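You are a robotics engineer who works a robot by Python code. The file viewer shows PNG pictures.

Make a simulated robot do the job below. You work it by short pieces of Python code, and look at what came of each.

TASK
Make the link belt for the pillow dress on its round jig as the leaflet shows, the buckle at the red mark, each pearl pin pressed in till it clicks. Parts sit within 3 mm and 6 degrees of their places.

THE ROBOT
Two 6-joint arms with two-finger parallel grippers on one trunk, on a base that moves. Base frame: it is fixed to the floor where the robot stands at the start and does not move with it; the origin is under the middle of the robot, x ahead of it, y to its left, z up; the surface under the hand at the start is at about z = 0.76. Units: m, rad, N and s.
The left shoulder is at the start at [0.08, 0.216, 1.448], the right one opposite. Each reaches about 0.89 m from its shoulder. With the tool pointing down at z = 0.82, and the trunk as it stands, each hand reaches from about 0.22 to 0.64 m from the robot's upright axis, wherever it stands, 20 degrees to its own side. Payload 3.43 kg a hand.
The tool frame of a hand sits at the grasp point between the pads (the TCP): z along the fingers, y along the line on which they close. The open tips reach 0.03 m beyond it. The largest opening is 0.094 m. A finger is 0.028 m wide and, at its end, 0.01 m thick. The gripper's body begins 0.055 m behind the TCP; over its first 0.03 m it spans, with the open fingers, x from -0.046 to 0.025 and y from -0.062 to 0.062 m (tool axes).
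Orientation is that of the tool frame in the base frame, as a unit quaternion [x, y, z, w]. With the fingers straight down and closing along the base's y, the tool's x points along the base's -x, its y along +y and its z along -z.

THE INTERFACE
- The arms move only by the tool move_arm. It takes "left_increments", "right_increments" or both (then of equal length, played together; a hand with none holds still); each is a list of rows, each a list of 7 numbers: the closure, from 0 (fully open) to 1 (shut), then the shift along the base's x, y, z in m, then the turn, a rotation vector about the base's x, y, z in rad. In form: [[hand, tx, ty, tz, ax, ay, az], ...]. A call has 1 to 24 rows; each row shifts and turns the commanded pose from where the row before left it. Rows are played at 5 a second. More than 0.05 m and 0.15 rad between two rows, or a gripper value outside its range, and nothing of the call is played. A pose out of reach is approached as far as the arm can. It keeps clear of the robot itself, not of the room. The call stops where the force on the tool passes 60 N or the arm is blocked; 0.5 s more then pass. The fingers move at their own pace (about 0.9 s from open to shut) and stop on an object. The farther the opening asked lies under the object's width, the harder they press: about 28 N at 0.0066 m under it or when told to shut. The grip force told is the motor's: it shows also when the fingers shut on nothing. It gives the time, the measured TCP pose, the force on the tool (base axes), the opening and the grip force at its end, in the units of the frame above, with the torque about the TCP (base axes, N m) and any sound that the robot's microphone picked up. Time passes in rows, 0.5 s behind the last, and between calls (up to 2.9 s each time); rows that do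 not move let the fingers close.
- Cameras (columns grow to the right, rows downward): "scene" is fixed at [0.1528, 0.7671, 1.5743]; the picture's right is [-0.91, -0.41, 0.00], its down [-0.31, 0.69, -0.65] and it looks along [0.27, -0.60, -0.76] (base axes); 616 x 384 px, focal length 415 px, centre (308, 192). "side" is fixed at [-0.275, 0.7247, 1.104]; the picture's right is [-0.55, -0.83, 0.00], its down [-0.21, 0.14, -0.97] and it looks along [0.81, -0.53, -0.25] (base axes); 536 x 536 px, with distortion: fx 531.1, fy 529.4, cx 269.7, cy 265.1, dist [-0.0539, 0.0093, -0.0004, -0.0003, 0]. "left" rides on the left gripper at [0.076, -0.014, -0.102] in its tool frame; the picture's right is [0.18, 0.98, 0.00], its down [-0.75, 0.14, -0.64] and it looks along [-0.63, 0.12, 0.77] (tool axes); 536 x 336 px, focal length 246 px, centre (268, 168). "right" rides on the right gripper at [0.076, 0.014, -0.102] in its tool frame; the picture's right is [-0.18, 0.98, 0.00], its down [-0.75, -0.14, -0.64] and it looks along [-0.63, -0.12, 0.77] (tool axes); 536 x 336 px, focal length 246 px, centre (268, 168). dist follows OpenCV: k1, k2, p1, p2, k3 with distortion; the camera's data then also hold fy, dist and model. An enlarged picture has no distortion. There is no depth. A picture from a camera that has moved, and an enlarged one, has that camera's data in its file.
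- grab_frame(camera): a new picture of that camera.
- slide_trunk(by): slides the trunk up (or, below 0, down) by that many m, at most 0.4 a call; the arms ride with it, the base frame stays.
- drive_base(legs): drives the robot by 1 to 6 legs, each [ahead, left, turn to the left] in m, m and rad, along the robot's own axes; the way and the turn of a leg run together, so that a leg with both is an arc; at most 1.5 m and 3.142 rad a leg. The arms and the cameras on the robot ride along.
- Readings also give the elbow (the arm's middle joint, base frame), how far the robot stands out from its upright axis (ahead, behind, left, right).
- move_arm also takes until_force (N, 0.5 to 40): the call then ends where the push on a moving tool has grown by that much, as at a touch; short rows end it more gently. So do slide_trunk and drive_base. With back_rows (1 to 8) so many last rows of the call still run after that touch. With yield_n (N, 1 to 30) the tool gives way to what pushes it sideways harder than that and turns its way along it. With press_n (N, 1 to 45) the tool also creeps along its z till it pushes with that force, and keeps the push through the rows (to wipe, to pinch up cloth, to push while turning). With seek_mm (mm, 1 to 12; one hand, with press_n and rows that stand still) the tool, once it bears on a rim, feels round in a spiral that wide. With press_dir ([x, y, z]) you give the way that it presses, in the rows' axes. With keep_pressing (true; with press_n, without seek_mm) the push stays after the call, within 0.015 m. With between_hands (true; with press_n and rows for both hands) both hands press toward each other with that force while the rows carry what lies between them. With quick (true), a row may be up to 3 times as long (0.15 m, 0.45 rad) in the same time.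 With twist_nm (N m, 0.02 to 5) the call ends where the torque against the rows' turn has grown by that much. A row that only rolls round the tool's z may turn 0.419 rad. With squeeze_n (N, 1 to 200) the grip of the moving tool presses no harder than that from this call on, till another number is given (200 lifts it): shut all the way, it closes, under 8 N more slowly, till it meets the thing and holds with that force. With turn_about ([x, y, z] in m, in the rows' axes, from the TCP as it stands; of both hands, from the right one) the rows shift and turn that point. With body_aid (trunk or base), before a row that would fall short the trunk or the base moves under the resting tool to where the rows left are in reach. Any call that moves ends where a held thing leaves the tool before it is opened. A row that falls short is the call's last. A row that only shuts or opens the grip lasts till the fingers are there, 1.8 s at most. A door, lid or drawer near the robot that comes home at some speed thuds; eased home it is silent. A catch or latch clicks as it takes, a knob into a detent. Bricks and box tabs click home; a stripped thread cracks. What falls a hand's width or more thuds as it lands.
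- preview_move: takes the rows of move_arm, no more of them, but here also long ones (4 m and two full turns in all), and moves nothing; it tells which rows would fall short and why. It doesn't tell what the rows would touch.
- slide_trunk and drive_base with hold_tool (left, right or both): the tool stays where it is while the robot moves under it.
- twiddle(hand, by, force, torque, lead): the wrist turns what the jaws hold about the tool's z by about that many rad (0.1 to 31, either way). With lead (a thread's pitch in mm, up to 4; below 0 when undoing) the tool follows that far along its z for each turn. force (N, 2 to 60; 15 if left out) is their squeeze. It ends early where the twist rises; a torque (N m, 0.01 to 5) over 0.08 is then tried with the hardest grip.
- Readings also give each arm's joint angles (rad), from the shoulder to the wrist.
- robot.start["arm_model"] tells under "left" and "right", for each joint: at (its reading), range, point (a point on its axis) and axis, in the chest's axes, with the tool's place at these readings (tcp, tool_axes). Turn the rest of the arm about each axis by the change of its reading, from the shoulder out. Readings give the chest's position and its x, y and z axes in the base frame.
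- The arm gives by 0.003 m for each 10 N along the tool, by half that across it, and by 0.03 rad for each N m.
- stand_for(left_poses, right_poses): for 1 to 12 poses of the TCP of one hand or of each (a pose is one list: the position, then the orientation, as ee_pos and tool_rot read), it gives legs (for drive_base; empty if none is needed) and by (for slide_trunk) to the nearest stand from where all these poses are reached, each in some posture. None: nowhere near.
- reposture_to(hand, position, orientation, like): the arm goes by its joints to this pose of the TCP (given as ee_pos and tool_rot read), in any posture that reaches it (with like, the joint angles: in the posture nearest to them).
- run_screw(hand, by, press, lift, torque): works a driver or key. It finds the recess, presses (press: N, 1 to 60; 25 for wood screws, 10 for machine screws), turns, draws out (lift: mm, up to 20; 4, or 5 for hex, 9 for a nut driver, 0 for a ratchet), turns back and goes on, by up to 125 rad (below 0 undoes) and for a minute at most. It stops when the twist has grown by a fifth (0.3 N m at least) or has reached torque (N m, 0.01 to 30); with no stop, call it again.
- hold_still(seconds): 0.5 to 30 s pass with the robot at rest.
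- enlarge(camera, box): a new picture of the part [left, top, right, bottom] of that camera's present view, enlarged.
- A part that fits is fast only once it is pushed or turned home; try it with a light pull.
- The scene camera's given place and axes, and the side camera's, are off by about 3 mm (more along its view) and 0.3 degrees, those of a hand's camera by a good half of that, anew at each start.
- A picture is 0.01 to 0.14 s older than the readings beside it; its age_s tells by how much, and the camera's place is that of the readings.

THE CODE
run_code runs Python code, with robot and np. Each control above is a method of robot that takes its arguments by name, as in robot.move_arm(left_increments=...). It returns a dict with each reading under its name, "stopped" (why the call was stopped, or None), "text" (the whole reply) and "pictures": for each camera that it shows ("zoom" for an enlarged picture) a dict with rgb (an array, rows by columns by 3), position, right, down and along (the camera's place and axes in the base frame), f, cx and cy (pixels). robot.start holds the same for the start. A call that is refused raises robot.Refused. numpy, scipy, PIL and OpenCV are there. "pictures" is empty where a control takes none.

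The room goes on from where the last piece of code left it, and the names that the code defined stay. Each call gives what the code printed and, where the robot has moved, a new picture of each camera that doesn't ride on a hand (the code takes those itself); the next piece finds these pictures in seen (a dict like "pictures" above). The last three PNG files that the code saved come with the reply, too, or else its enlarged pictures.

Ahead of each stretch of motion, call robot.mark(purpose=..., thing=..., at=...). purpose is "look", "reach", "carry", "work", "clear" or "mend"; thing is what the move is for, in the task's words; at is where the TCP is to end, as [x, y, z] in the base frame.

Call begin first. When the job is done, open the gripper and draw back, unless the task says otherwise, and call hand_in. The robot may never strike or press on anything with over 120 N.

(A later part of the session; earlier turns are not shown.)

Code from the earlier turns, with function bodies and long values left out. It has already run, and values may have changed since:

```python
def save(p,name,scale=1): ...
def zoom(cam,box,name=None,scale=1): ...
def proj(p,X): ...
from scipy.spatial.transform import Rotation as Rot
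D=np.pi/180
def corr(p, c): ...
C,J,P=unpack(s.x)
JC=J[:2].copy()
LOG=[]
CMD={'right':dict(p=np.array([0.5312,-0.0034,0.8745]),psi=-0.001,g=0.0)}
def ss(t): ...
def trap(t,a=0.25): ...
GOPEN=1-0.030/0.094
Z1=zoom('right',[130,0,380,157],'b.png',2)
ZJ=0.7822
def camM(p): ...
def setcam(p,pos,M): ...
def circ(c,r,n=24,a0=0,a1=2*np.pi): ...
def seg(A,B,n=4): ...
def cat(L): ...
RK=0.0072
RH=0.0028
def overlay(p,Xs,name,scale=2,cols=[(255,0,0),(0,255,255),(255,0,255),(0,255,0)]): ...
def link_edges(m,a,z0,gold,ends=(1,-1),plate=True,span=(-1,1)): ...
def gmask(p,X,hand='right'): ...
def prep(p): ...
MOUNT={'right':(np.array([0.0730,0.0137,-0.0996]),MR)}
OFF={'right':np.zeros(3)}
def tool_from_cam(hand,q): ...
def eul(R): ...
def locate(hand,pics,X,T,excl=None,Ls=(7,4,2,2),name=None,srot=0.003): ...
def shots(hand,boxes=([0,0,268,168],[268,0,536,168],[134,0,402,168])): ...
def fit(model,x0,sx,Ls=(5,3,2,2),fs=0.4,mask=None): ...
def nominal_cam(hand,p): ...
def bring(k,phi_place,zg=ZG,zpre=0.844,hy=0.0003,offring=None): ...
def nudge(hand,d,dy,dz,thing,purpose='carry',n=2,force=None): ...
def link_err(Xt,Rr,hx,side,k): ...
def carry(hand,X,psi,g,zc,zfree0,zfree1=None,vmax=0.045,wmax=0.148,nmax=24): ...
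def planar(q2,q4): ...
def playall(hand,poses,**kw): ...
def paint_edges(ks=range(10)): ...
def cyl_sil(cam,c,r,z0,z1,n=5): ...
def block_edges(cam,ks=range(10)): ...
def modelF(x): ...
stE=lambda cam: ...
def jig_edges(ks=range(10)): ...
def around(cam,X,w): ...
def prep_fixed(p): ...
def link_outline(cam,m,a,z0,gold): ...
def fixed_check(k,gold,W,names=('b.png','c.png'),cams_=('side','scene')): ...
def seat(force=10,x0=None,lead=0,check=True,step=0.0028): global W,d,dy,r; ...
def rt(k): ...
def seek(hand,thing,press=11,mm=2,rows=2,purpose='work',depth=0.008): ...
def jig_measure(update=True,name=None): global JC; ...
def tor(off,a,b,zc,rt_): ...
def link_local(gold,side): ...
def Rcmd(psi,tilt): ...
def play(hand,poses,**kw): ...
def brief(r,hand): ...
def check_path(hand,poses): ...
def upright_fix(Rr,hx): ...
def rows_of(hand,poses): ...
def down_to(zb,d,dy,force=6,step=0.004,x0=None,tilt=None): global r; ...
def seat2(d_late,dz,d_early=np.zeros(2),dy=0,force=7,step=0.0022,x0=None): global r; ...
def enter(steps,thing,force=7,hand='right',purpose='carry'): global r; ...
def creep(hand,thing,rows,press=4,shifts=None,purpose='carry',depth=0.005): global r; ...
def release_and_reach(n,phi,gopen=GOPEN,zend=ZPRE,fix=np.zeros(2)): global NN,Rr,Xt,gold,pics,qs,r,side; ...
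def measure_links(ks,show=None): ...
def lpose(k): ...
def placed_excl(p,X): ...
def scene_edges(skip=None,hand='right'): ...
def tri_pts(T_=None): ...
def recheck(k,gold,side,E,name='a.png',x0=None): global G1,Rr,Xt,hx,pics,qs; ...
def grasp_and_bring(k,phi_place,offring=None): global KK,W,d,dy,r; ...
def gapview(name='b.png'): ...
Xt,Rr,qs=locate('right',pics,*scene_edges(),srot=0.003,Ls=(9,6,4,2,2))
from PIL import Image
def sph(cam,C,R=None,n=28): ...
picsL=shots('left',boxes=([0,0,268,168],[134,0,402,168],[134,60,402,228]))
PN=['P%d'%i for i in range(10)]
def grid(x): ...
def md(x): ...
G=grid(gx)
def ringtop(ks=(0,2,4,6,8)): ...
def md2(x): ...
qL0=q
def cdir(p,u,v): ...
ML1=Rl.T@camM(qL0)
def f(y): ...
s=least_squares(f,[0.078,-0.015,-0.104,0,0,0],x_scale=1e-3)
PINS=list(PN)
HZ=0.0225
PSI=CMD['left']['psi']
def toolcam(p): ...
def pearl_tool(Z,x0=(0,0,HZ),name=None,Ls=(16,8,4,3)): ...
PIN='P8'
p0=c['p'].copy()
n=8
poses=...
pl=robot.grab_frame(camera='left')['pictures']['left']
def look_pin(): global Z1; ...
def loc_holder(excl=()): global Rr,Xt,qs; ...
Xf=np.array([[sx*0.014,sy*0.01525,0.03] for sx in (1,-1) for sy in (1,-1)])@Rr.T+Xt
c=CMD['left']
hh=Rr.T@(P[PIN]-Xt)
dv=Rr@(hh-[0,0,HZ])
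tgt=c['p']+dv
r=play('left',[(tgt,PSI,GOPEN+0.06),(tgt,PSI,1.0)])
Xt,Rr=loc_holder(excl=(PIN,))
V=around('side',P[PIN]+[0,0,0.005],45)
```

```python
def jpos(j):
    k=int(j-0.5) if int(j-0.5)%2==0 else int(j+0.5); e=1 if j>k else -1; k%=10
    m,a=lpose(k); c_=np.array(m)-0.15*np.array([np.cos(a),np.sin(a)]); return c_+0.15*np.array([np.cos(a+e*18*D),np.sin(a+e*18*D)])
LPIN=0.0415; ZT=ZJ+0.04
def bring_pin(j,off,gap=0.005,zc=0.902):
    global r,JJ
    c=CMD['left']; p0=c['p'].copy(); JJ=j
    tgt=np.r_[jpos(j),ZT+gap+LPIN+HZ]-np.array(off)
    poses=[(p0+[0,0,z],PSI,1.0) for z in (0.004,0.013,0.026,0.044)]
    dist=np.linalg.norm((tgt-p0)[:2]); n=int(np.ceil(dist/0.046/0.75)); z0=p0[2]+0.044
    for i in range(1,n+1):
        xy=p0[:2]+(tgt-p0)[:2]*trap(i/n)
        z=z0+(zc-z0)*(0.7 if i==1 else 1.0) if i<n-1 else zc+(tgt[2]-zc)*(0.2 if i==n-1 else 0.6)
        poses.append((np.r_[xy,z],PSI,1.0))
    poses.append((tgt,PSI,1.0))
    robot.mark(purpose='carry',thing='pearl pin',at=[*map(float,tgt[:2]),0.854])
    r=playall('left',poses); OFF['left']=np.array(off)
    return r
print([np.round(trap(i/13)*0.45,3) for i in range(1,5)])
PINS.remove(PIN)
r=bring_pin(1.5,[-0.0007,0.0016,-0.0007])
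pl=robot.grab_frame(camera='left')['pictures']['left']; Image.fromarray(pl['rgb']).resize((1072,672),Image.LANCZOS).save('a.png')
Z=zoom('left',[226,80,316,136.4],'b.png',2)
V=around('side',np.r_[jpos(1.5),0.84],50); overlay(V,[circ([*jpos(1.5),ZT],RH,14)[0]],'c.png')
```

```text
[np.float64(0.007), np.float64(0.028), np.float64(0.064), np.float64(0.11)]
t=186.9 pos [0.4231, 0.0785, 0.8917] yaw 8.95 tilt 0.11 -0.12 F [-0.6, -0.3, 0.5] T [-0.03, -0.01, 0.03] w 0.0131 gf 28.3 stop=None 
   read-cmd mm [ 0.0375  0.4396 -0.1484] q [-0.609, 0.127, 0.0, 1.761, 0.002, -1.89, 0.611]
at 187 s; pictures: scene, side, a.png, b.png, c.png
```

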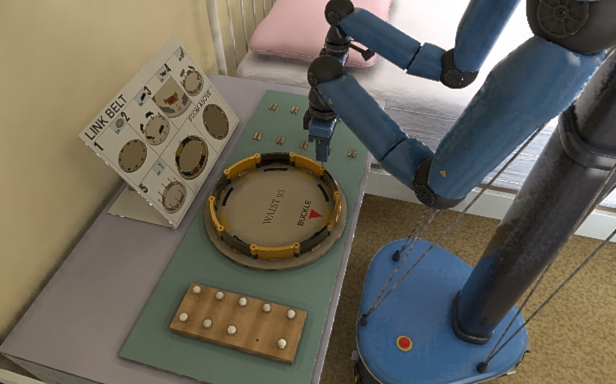

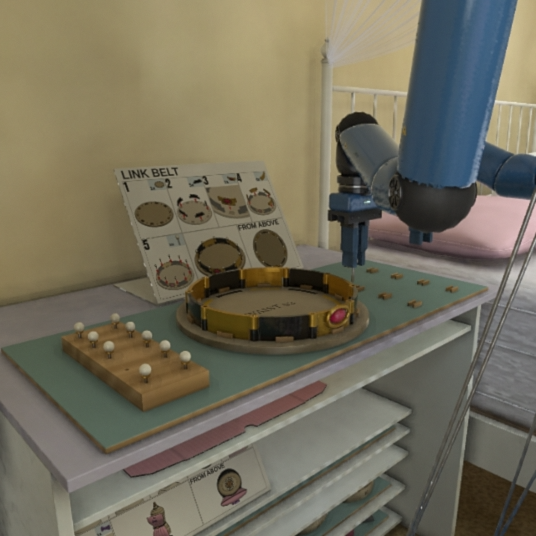

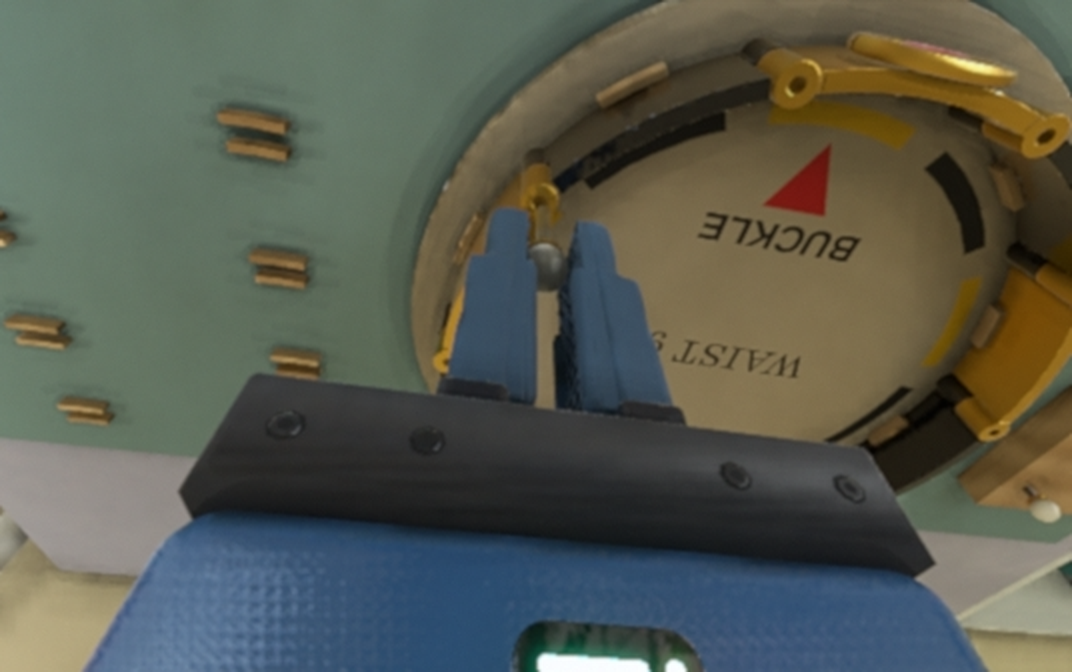

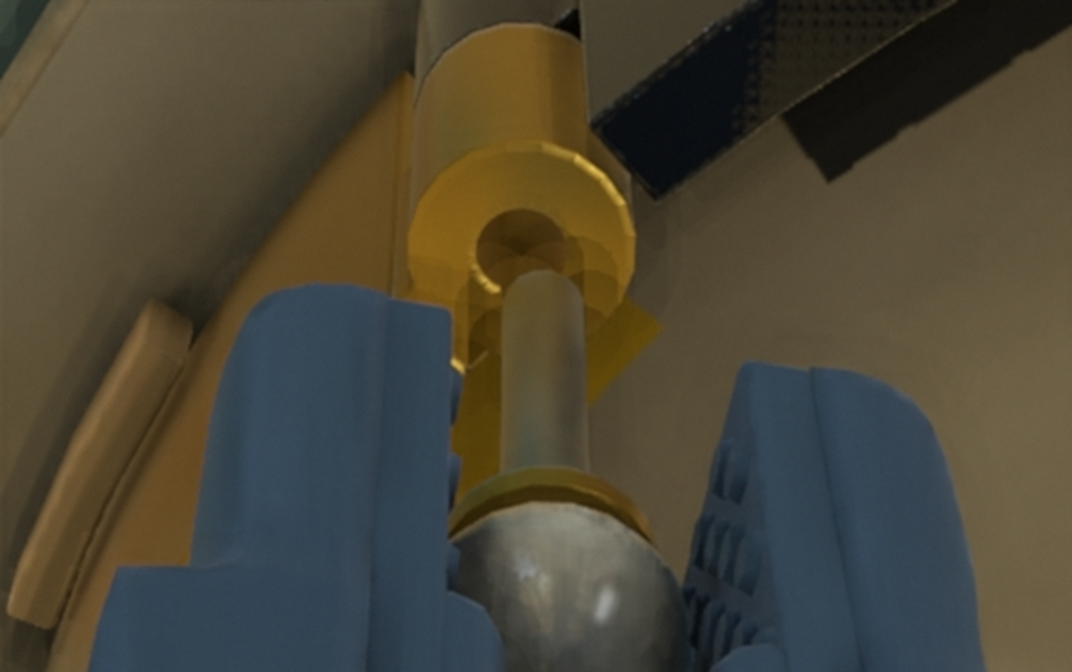

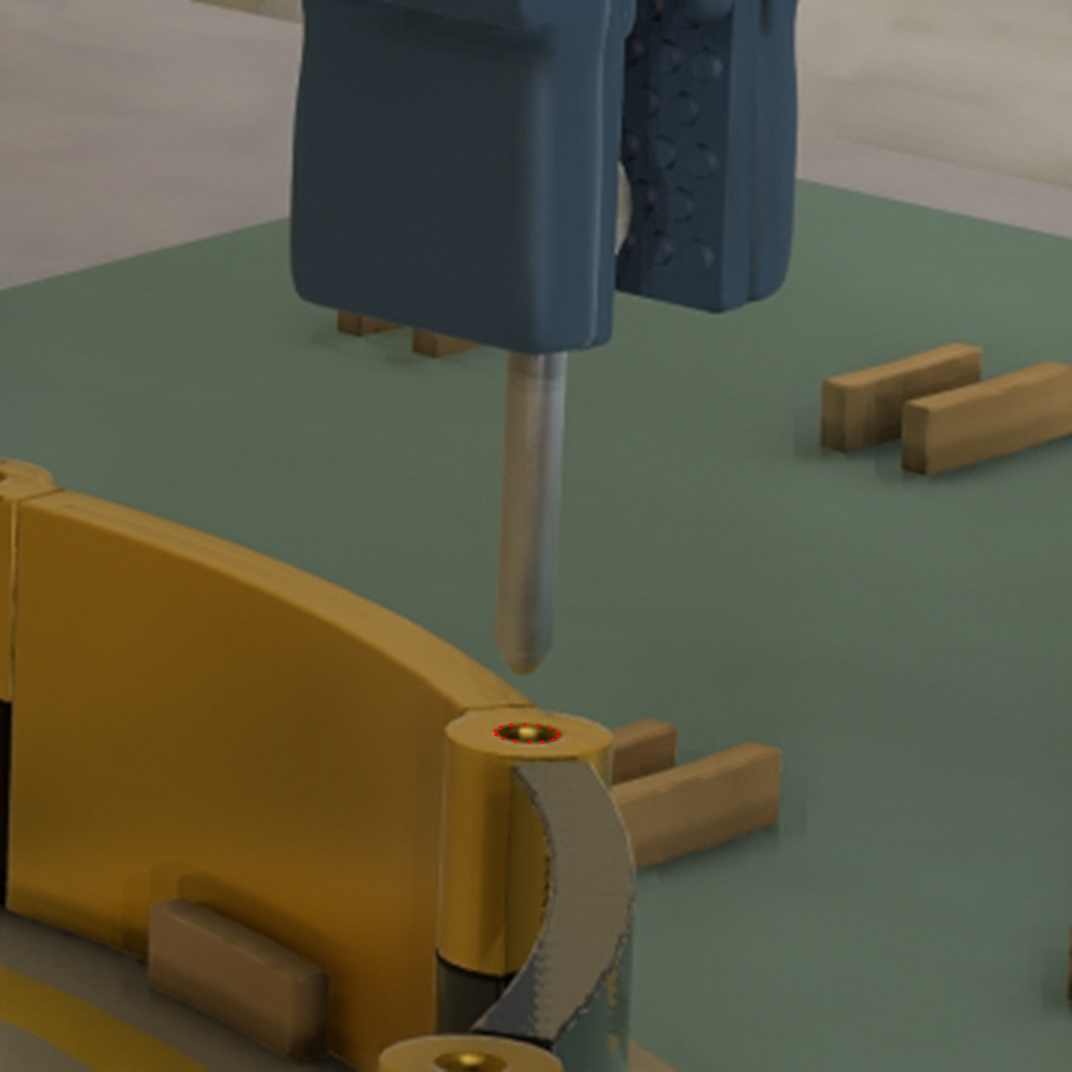

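```python
DONE=[]
def vis_ring(cam,X):
    # hidden behind the ring's wall?
    t=np.clip((ZT+0.001-X[:,2])/(cam[2]-X[:,2]),0,1); hid=np.zeros(len(X),bool)
    for a in np.linspace(0.05,1,14):
        Q=X+(cam-X)*(t*a)[:,None]; rr=np.linalg.norm(Q[:,:2]-JC,axis=1); hid|=(abs(rr-0.15)<0.0085)&(X[:,2]<ZT-0.005)
    return ~hid
def ring_model(cam):
    X,T=cat([paint_edges()]+[seg(tri_pts()[i],tri_pts()[(i+1)%3],12) for i in range(3)]); v=vis_ring(cam,X); L=[(X[v],T[v])]
    for k in (0,2,4,6,8):
        ends=tuple(e for e in (1,-1) if (k+0.5*e)%10 not in DONE)
        if k==0 and not ends: continue
        L.append(link_edges(*lpose(k),ZJ,True,ends=ends,plate=k!=0))
    X,T=cat(L); keep=np.ones(len(X),bool)
    for j in DONE:
        for z in (ZT+0.0096,ZT+0.002):
            C=np.r_[jpos(j),z]; u=X-cam; u/=np.linalg.norm(u,axis=1)[:,None]; keep&=np.linalg.norm(np.cross(u,C-cam),axis=1)>0.009
    return X[keep],T[keep]
def pin_excl(p,X):
    Rn=Rot.from_quat(LOG[-1]['left_tool_rot']).as_matrix(); T0=p['position']-Rn@MOUNT['left'][0]
    u=X-p['position']; u/=np.linalg.norm(u,axis=1)[:,None]; m=np.zeros(len(X),bool)
    for z,rr in [(HZ,0.009),(HZ+0.009,0.008)]+[(HZ+zz,0.004) for zz in np.arange(0.012,0.043,0.003)]:
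        m|=np.linalg.norm(np.cross(u,T0+Rn@[0,0,z]-p['position']),axis=1)<rr
    return m
def loc_ring(name=None):
    global Xt,Rr,qs,Z2
    ps=shots('left',boxes=([0,0,268,168],[268,0,536,168],[134,0,402,168],[268,80,536,248],[0,80,268,248]))
    Z2=zoom('left',[222,84,328,150.4]); Z2['hand']='left'; prep(Z2)
    cam=nominal_cam('left',ps[0])['position']; X,T=ring_model(cam)
    Xt,Rr,qs=locate('left',ps[:5],X,T,excl=pin_excl,Ls=(9,6,4,2,2),srot=0.002)
    if name: overlay(setcam(ps[5],qs[0]['position'],camM(qs[0])),[X],name)
    return Xt,Rr
Xt,Rr=loc_ring('a.png')
RS=0.0025
def pin_model(cam,C,ax,L1,L2=None,parts='sct'):
    ax=np.array(ax)/np.linalg.norm(ax); C=np.array(C); v=C+ax*0.03-cam; w=np.cross(ax,v); w/=np.linalg.norm(w); u=np.cross(w,ax)  # u: away from the camera
    Lq=[]
    s0=0.022 if 'h' in parts else 0.016
    for s_ in (1,-1): Lq.append(seg(C+ax*s0+s_*RS*w,C+ax*(L1-0.001)+s_*RS*w,14))
    def arc(z,rr,a0,a1,n):
        a=np.linspace(a0,a1,n); return C+ax*z+rr*(np.cos(a)[:,None]*(-u)+np.sin(a)[:,None]*w), (np.sin(a)[:,None]*u+np.cos(a)[:,None]*w)
    if 'e' in parts: Lq.append(arc(L1,RS,-70*D,70*D,14))
    if 't' in parts:
        for s_ in (1,-1): Lq.append(seg(C+ax*(L1+0.0004)+s_*(RS-0.0002)*w,C+ax*(L2-0.0005)+s_*0.00115*w,5))
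        Lq.append(arc(L2,0.0009,-50*D,50*D,4))
    if 'c' in parts: Lq.append(arc(0.0096,0.006,-50*D,50*D,12))
    if 's' in parts: Lq.append(sph(cam,C,n=40))
    return cat(Lq)
qz=setcam(Z2,qs[0]['position'],camM(qs[0]))
V=around('side',np.r_[jpos(JJ),0.84],50); V2=around('scene',np.r_[jpos(JJ),0.835],60)
C0=Xt+Rr@[0,0,0.0221]
def md(x):
    ax=[x[3],x[4],-1]
    return [(qz,*pin_model(qz['position'],x[:3],ax,x[5],x[6],'hecs')),(V,*pin_model(V['position'],x[:3],ax,x[5],x[6],'t')),(V2,*pin_model(V2['position'],x[:3],ax,x[5],x[6],'ht'))]
x,info=fit(md,[*C0,0,0,0.0387,0.0415],[.001,.001,.001,.03,.03,.002,.002],Ls=(12,6,4,3),mask=gmask); print(np.round(x*1000,2),info)
print('pearl in tool',Rr.T@(x[:3]-Xt)*1000,'tip',x[:3]+x[6]*np.array([x[3],x[4],-1]),'hole',jpos(JJ))
m_=md(x); overlay(qz,[m_[0][1],circ([*jpos(JJ),ZT],RH,20)[0],circ([*jpos(JJ),ZT],RK,30)[0]],'b.png')
overlay(V,[m_[1][1]],'t1.png'); overlay(V2,[m_[2][1],circ([*jpos(JJ),ZT],RH,20)[0]],'t2.png')
A=Image.open('t1.png').crop((330,250,730,850)); B=Image.open('t2.png').crop((400,100,850,700)); O=Image.new('RGB',(850,600)); O.paste(A,(0,0)); O.paste(B,(400,0)); O.save('c.png')
Image.open('a.png').save('a.png'); Image.open('b.png').save('b.png'); O.save('c.png')
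```

```text
locate: tcp [0.422  0.0803 0.8915] off mm [-1.05  2.22 -0.37] dyaw 0.11 tilt -0.01 0.05 n 552 inl 504 med 0.25 sd [0.07 0.08 0.1 ]
[422.11  80.3  869.33   1.37   9.64  39.15  41.38] {'n': 127, 'inl': 100, 'med': 0.29684465083955747, 'sd': array([0.0001, 0.    , 0.0001, 0.0023, 0.0014, 0.0002, 0.0001])}
pearl in tool [-0.0907 -0.0082 22.1477] tip [0.4222 0.0807 0.8279] hole [0.4224 0.0797]
at 187 s; pictures: a.png, b.png, c.png
```

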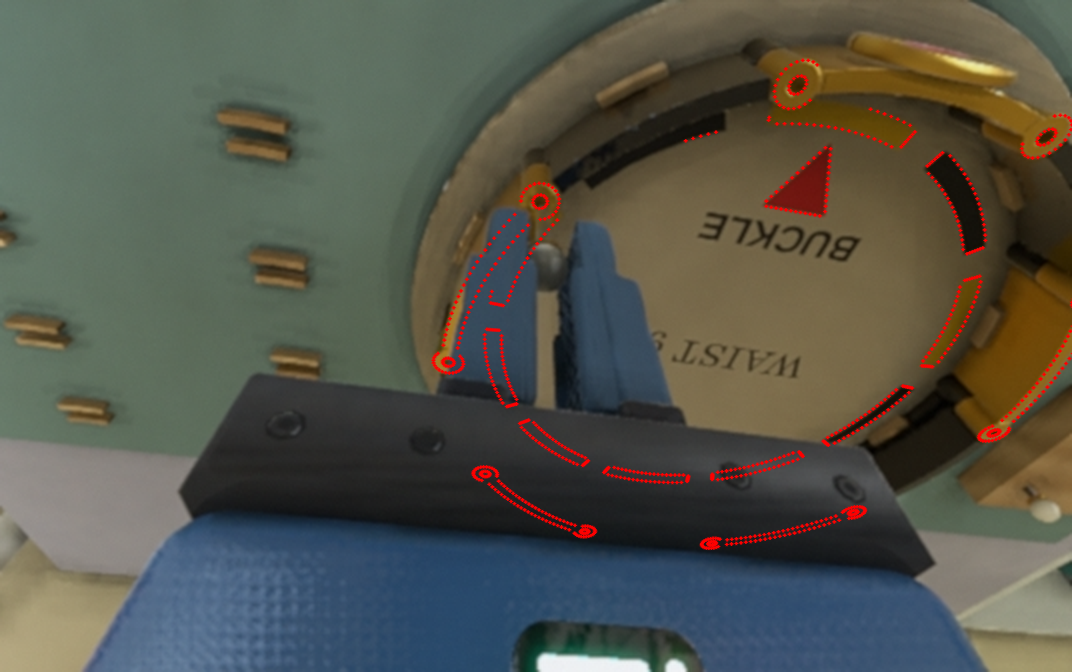

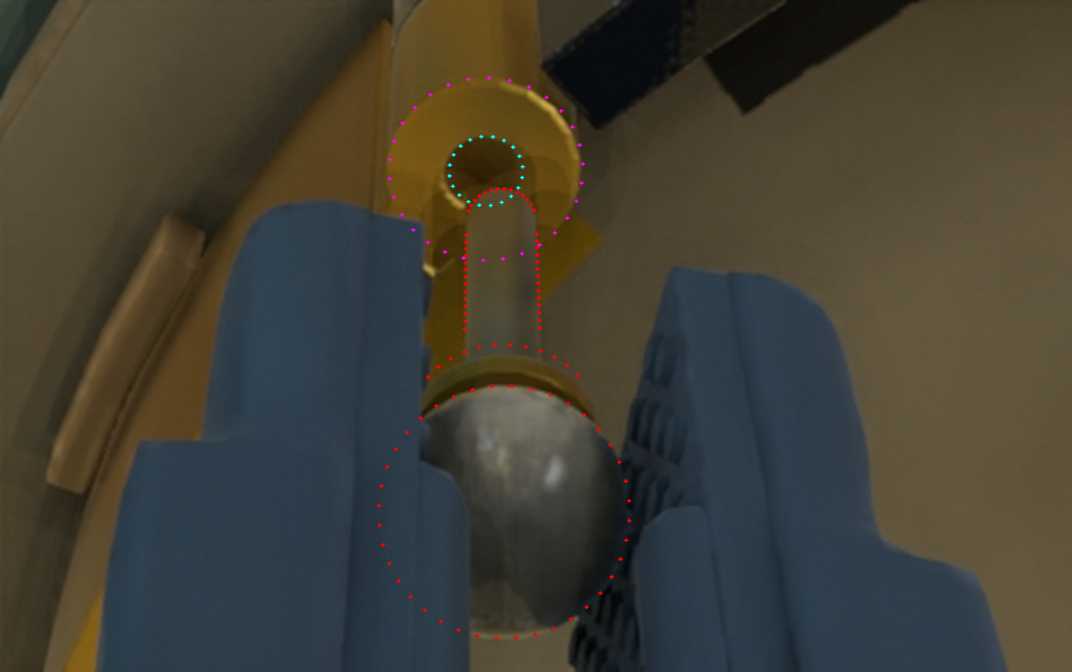

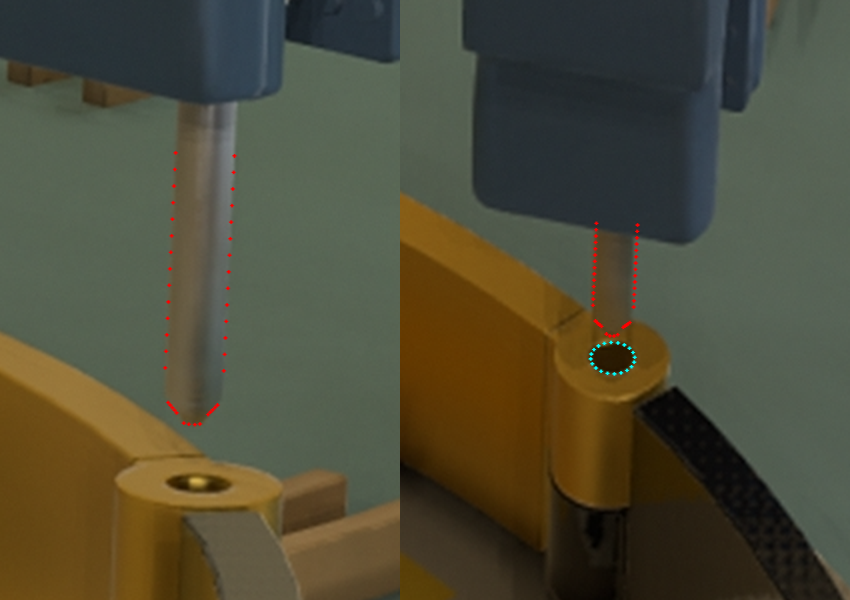

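```python
xp=x.copy()
# refine the pin's look for the hand camera
def pin_hand(cam,C,ax,prm):
    global RS
    RS=prm[0]; ax=np.array(ax)/np.linalg.norm(ax); C=np.array(C); v=C+ax*0.03-cam; w=np.cross(ax,v); w/=np.linalg.norm(w); u=np.cross(w,ax)
    a=np.linspace(-50*D,50*D,14)
    col=(C+ax*prm[2]+prm[3]*(np.cos(a)[:,None]*(-u)+np.sin(a)[:,None]*w),(np.sin(a)[:,None]*u+np.cos(a)[:,None]*w))
    return cat([pin_model(cam,C,ax,prm[1],None,'hes'),col])
y,info=fit(lambda y:[(qz,*pin_hand(qz['position'],xp[:3],[xp[3],xp[4],-1],y))],[0.0024,xp[5],0.0088,0.0058],[.0002,.001,.001,.0005],Ls=(6,4,3,2),mask=gmask); print(y*1000,info); PRM=y
hx_,info=fit(lambda y:[(qz,*cat([circ([y[0],y[1],ZT],RK,40),circ([y[0],y[1],ZT],y[2],24)]))],[*jpos(JJ),0.0028],[.001,.001,.0003],Ls=(6,4,3,2),mask=lambda p,X:gmask(p,X)&~pin_excl(p,X)); print('hole',hx_,info)
tip=xp[:2]+xp[6]*xp[3:5]; e=hx_[:2]-(0.6*tip+0.4*xp[:2]); print('needed',e*1000)
c=CMD['left']; p0=c['p'].copy(); sh=e*0.9
zs=np.cumsum([0.8,1.7,2,2,2.5,3,4,4,3,2.5,2,2,2.5,2])*1e-3; print(zs[-1])
robot.mark(purpose='work',thing='pearl pin',at=list(map(float,p0+np.r_[sh,-0.0375])))
r=play('left',[(p0+np.r_[sh,-z],PSI,1.0) for z in zs],until_force=6)
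print(r['text'][:600])
```

```text
[ 2.4987 39.1529  7.7803  6.0971] {'n': 70, 'inl': 64, 'med': 0.1924260647054848, 'sd': array([0.    , 0.0001, 0.0003, 0.0001])}
hole [0.4226 0.0795 0.0028] {'n': 22, 'inl': 22, 'med': 0.12310791930417941, 'sd': array([0.    , 0.    , 0.0003])}
needed [ 0.417  -1.0115]
0.034
t=190.0 pos [0.4234, 0.0796, 0.8642] yaw 8.83 tilt 0.11 -0.12 F [0.5, -0.1, -1.4] T [-0.01, -0.02, -0.04] w 0.0131 gf 27.7 stop=stopped in row 13 (left hand): the force on the tool changed by as much as was asked; the comma 
   read-cmd mm [-0.0378  2.45    6.3516] q [-0.611, 0.119, 0.0, 1.689, 0.002, -1.81, 0.611]
clock: 190.0
left_ee_pos: [0.4234, 0.0796, 0.8642]
left_tool_rot: [-0.077, 0.997, -0.001, -0.001]
left_wrist_force: [0.5, -0.1, -1.4]
left_ft_torque: [-0.01, -0.02, -0.04]
left_gripper_width: 0.0131
left_gripper_force: 27.7
left_joint angles: [-0.611, 0.119, 0.0, 1.689, 0.002, -1.81, 0.611]
left_elbow: [0.1388, 0.2182, 1.0301]
right_ee_pos: [0.4969, -0.1873, 0.8895]
right_tool_rot: [-0.076, 0.997, 0.001, -0.001]
right_wrist_force: [0.9, 0.6, 0.8]
right_ft_torque: [0.0, 0.0, 0.04]
right_gripper_width: 0.0299
right_gripper_force: 0.1
right_joint angles: [0.195, 0.04, 0.0, 1.864, 0.002, -1.906, -
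at 190 s; pictures: scene, side
```

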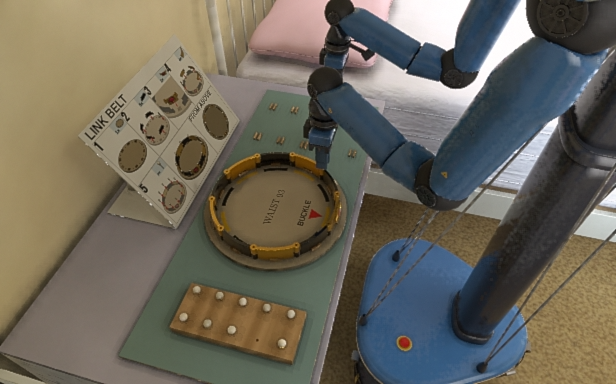

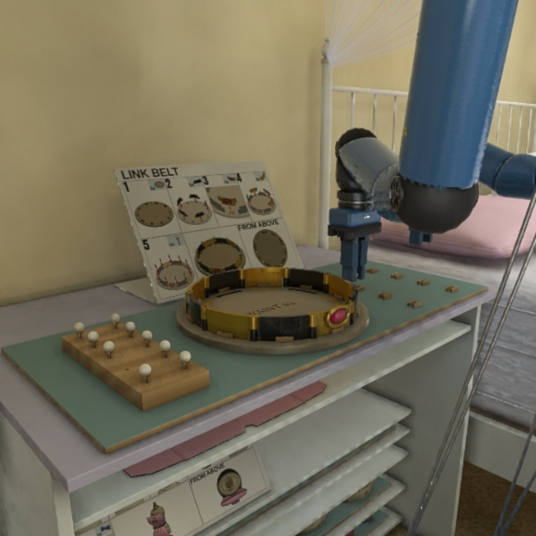

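```python
print(r['stopped']); print({k:v for k,v in r.items() if k not in robot.start and k not in ('text',)})
c['p'][2]=r['left_ee_pos'][2]+0.0002
Xt,Rr=loc_ring()
V=around('side',np.r_[jpos(JJ),0.818],50); V2=around('scene',np.r_[jpos(JJ),0.818],60)
overlay(V,[circ([*jpos(JJ),ZT],RK,14)[0]],'a.png'); overlay(V2,[circ([*jpos(JJ),ZT],RK,14)[0]],'b.png'); save(Z2,'c.png',2)
h=pearl_tool(Z2)
```

```text
stopped in row 13 (left hand): the force on the tool changed by as much as was asked; the commanded pose now lies on the row's line, as far along as the tool got
{"left joints allow a turn about the tool's z of": [3.491, -2.269], 'stopped in row 13 (left hand)': "the force on the tool changed by as much as was asked; the commanded pose now lies on the row's line, as far along as the tool got"}
locate: tcp [0.4224 0.0792 0.8654] off mm [-1.08  2.09  1.01] dyaw 0.10 tilt -0.08 -0.04 n 384 inl 365 med 0.22 sd [0.08 0.09 0.11]
pearl in tool mm [ 0.18 -0.04 21.63] 29 25 0.24 [0.14 0.05 0.24]
at 190 s; pictures: a.png, b.png, c.png
```

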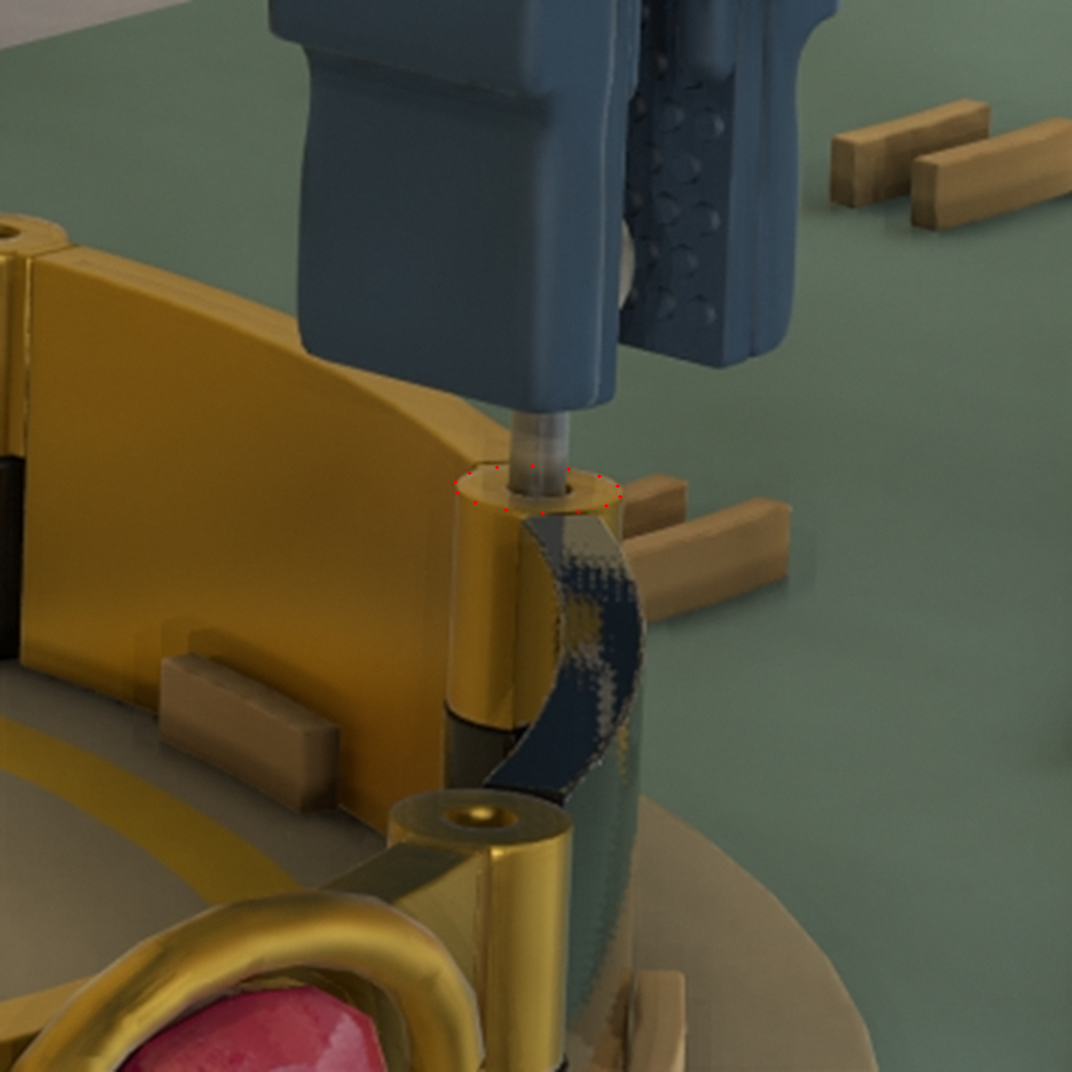

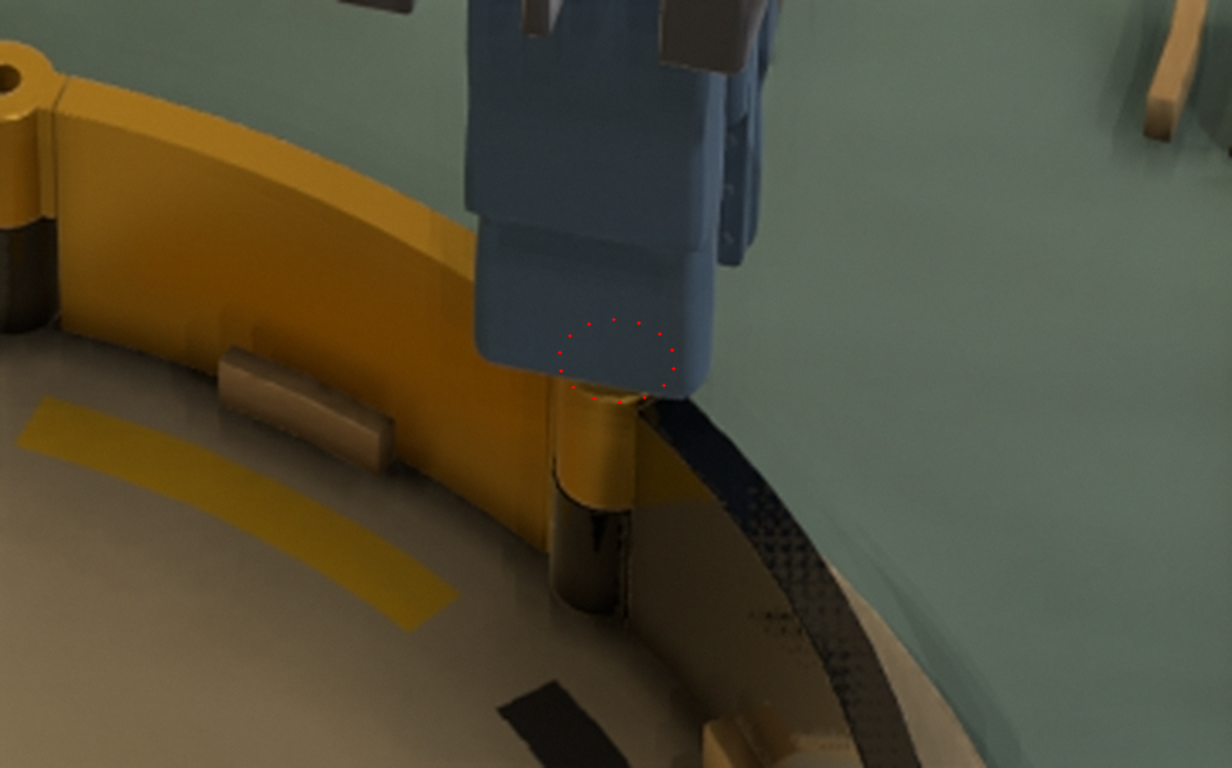

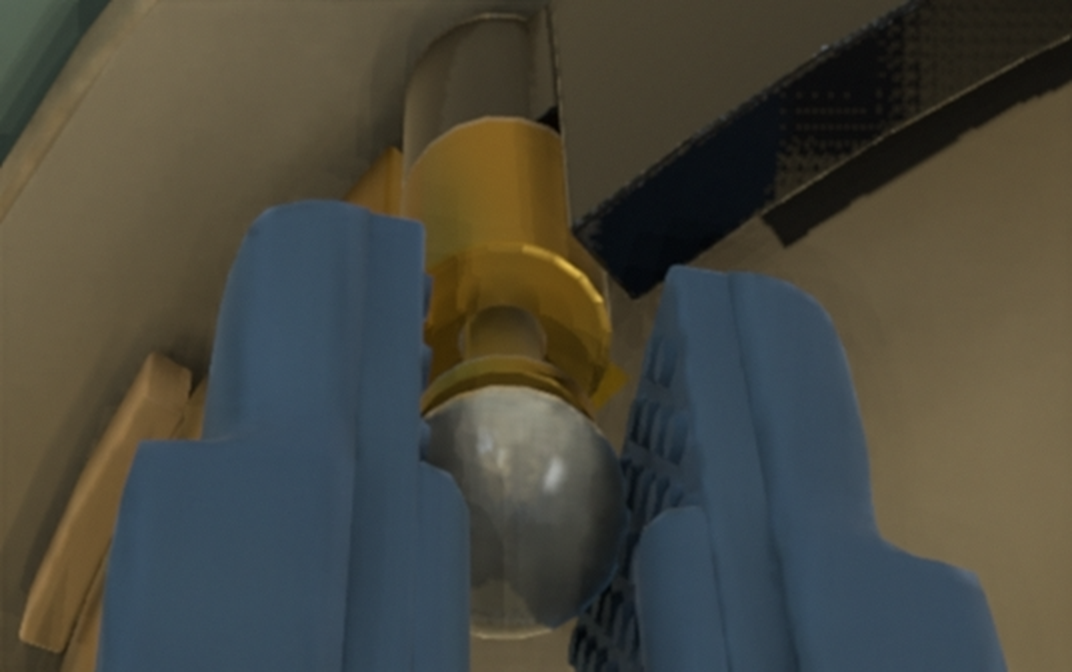

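```python
r=creep('left','pearl pin',9,press=11,purpose='work',depth=0.0115)
print(r['text'][-700:])
Xt,Rr=loc_ring(); h=pearl_tool(Z2); print('pearl z',(Xt+Rr@h))
V=around('side',np.r_[jpos(JJ),0.818],50); overlay(V,[circ([*jpos(JJ),ZT],RK,14)[0]],'a.png'); save(Z2,'c.png',2)
```

```text
t=192.4 pos [0.4244, 0.079, 0.8562] yaw 8.83 tilt 0.11 -0.12 F [-0.5, 0.5, 5.1] T [0.05, 0.03, -0.02] w 0.0131 gf 28.7 stop=None {'left_mean force': [-0.37, 0.98, 5.86]}
   read-cmd mm [ 0.9622  1.85   -8.2   ] q [-0.611, 0.119, 0.0, 1.66, 0.0, -1.78, 0.611]
1381, 0.221, 1.0333]
right_ee_pos: [0.4964, -0.1871, 0.8897]
right_tool_rot: [-0.076, 0.997, 0.001, 0.0]
right_wrist_force: [0.0, 0.3, 0.0]
right_mean force: [0.11, 0.1, -0.05]
right_ft_torque: [0.0, -0.04, 0.0]
right_gripper_width: 0.0299
right_gripper_force: 0.1
right_joint angles: [0.195, 0.04, 0.0, 1.864, 0.002, -1.904, -0.192]
right_elbow: [0.1843, -0.1749, 1.0269]
left joints allow a turn about the tool's z of: [3.491, -2.269]
trunk travel left (down, up): [-0.719, 0.121]
robot x, y, heading: [0.0205, 0.0288, 0.155]
stands out: [0.482, 0.354, 0.357, 0.345]
chest position: [0.0216, 0.0296, 1.3866]
chest axes: [[0.9881, 0.1535, 0.0003], [-0.1535, 0.9881, -0.0002], [-0.0003, 0.0001, 1.0]]
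locate: tcp [0.4228 0.0791 0.856 ] off mm [-0.66  1.93  0.09] dyaw 0.09 tilt -0.08 0.03 n 354 inl 332 med 0.22 sd [0.09 0.12 0.15]
pearl in tool mm [ 0.14  0.02 21.72] 30 24 0.23 [0.14 0.05 0.25]
pearl z [0.4227 0.0791 0.8343]
at 192 s; pictures: scene, side, a.png, c.png
```

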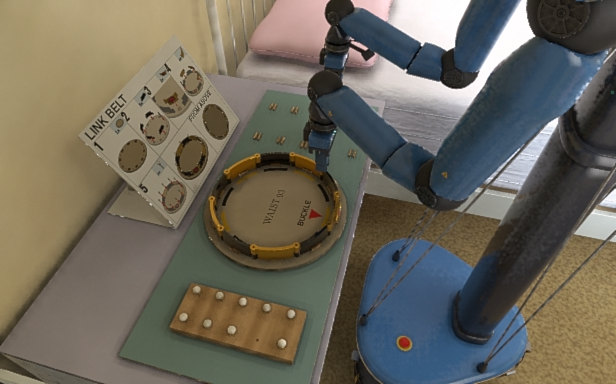

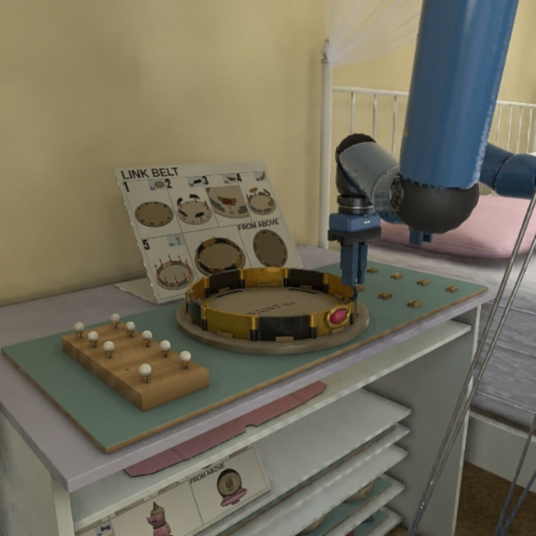

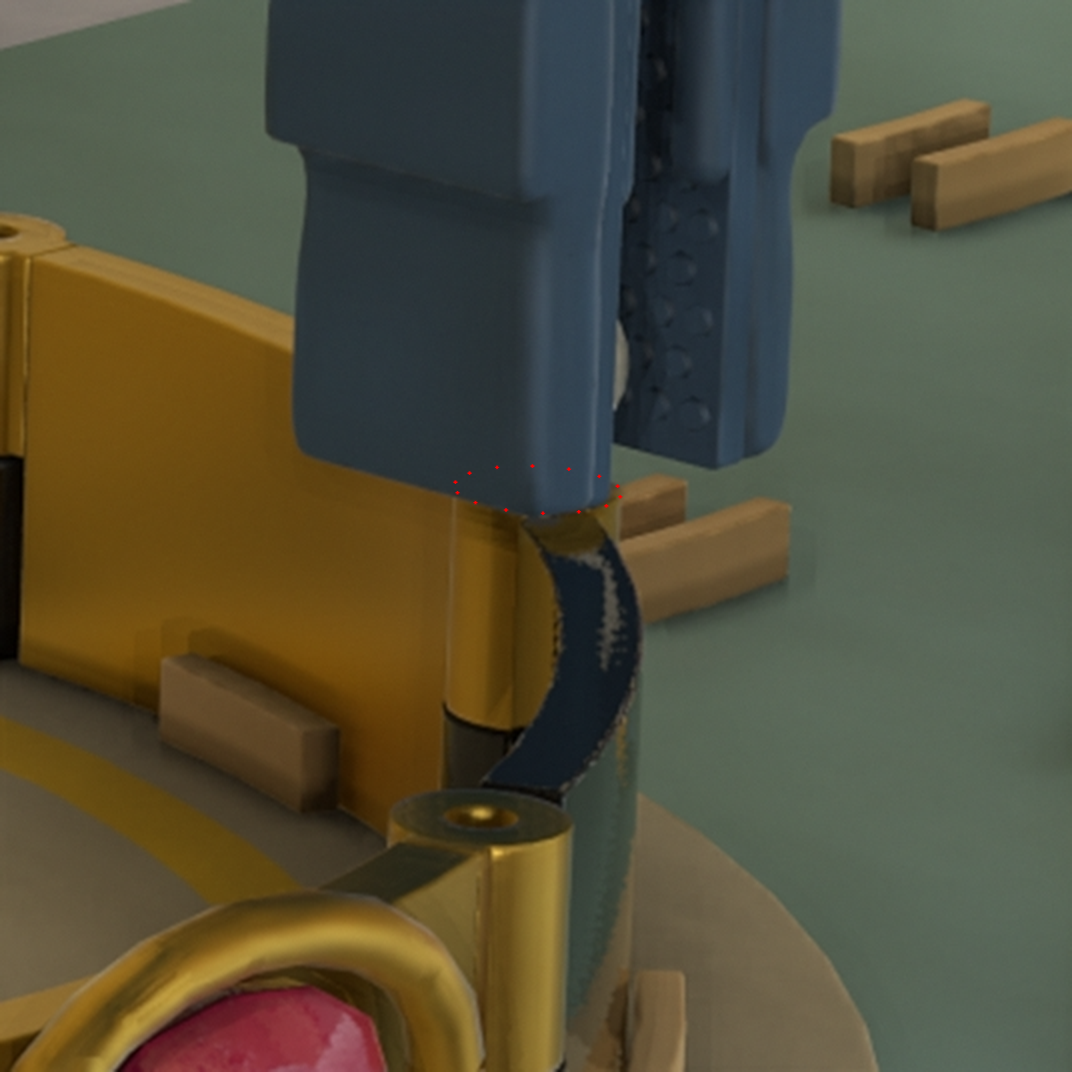

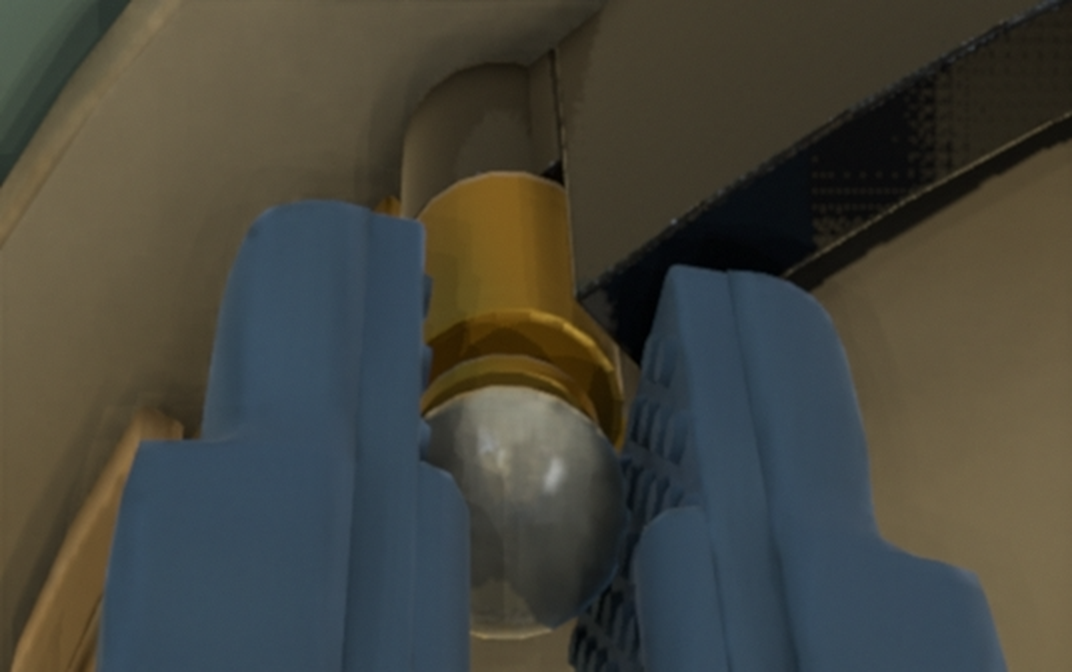

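```python
r=creep('left','pearl pin',6,press=18,purpose='work',depth=0.0032)
print([l for l in r['text'].split('\n') if 'sound' in l or 'click' in l])
Xt,Rr=loc_ring(); h=pearl_tool(Z2); print('pearl z',(Xt+Rr@h))
V=around('side',np.r_[jpos(JJ),0.818],50); overlay(V,[circ([*jpos(JJ),ZT],RK,14)[0]],'a.png'); save(Z2,'c.png',2)
```

```text
t=193.7 pos [0.4243, 0.0786, 0.8518] yaw 8.83 tilt -0.01 -0.11 F [-3.2, 2.3, 19.0] T [0.07, 0.08, 0.0] w 0.0131 gf 28.3 stop=None {'left_mean force': [-1.86, 2.24, 13.89], 'heard': 'snap'}
   read-cmd mm [ 0.8622  1.45   -4.1   ] q [-0.611, 0.12, 0.0, 1.648, 0.0, -1.768, 0.611]
[]
locate: tcp [0.4227 0.0791 0.8533] off mm [-0.78  1.93  1.77] dyaw 0.10 tilt -0.18 0.05 n 333 inl 321 med 0.22 sd [0.1  0.15 0.19]
pearl in tool mm [ 0.09  0.01 21.78] 29 25 0.2 [0.14 0.05 0.24]
pearl z [0.4226 0.0791 0.8315]
at 194 s; pictures: scene, side, a.png, c.png
```

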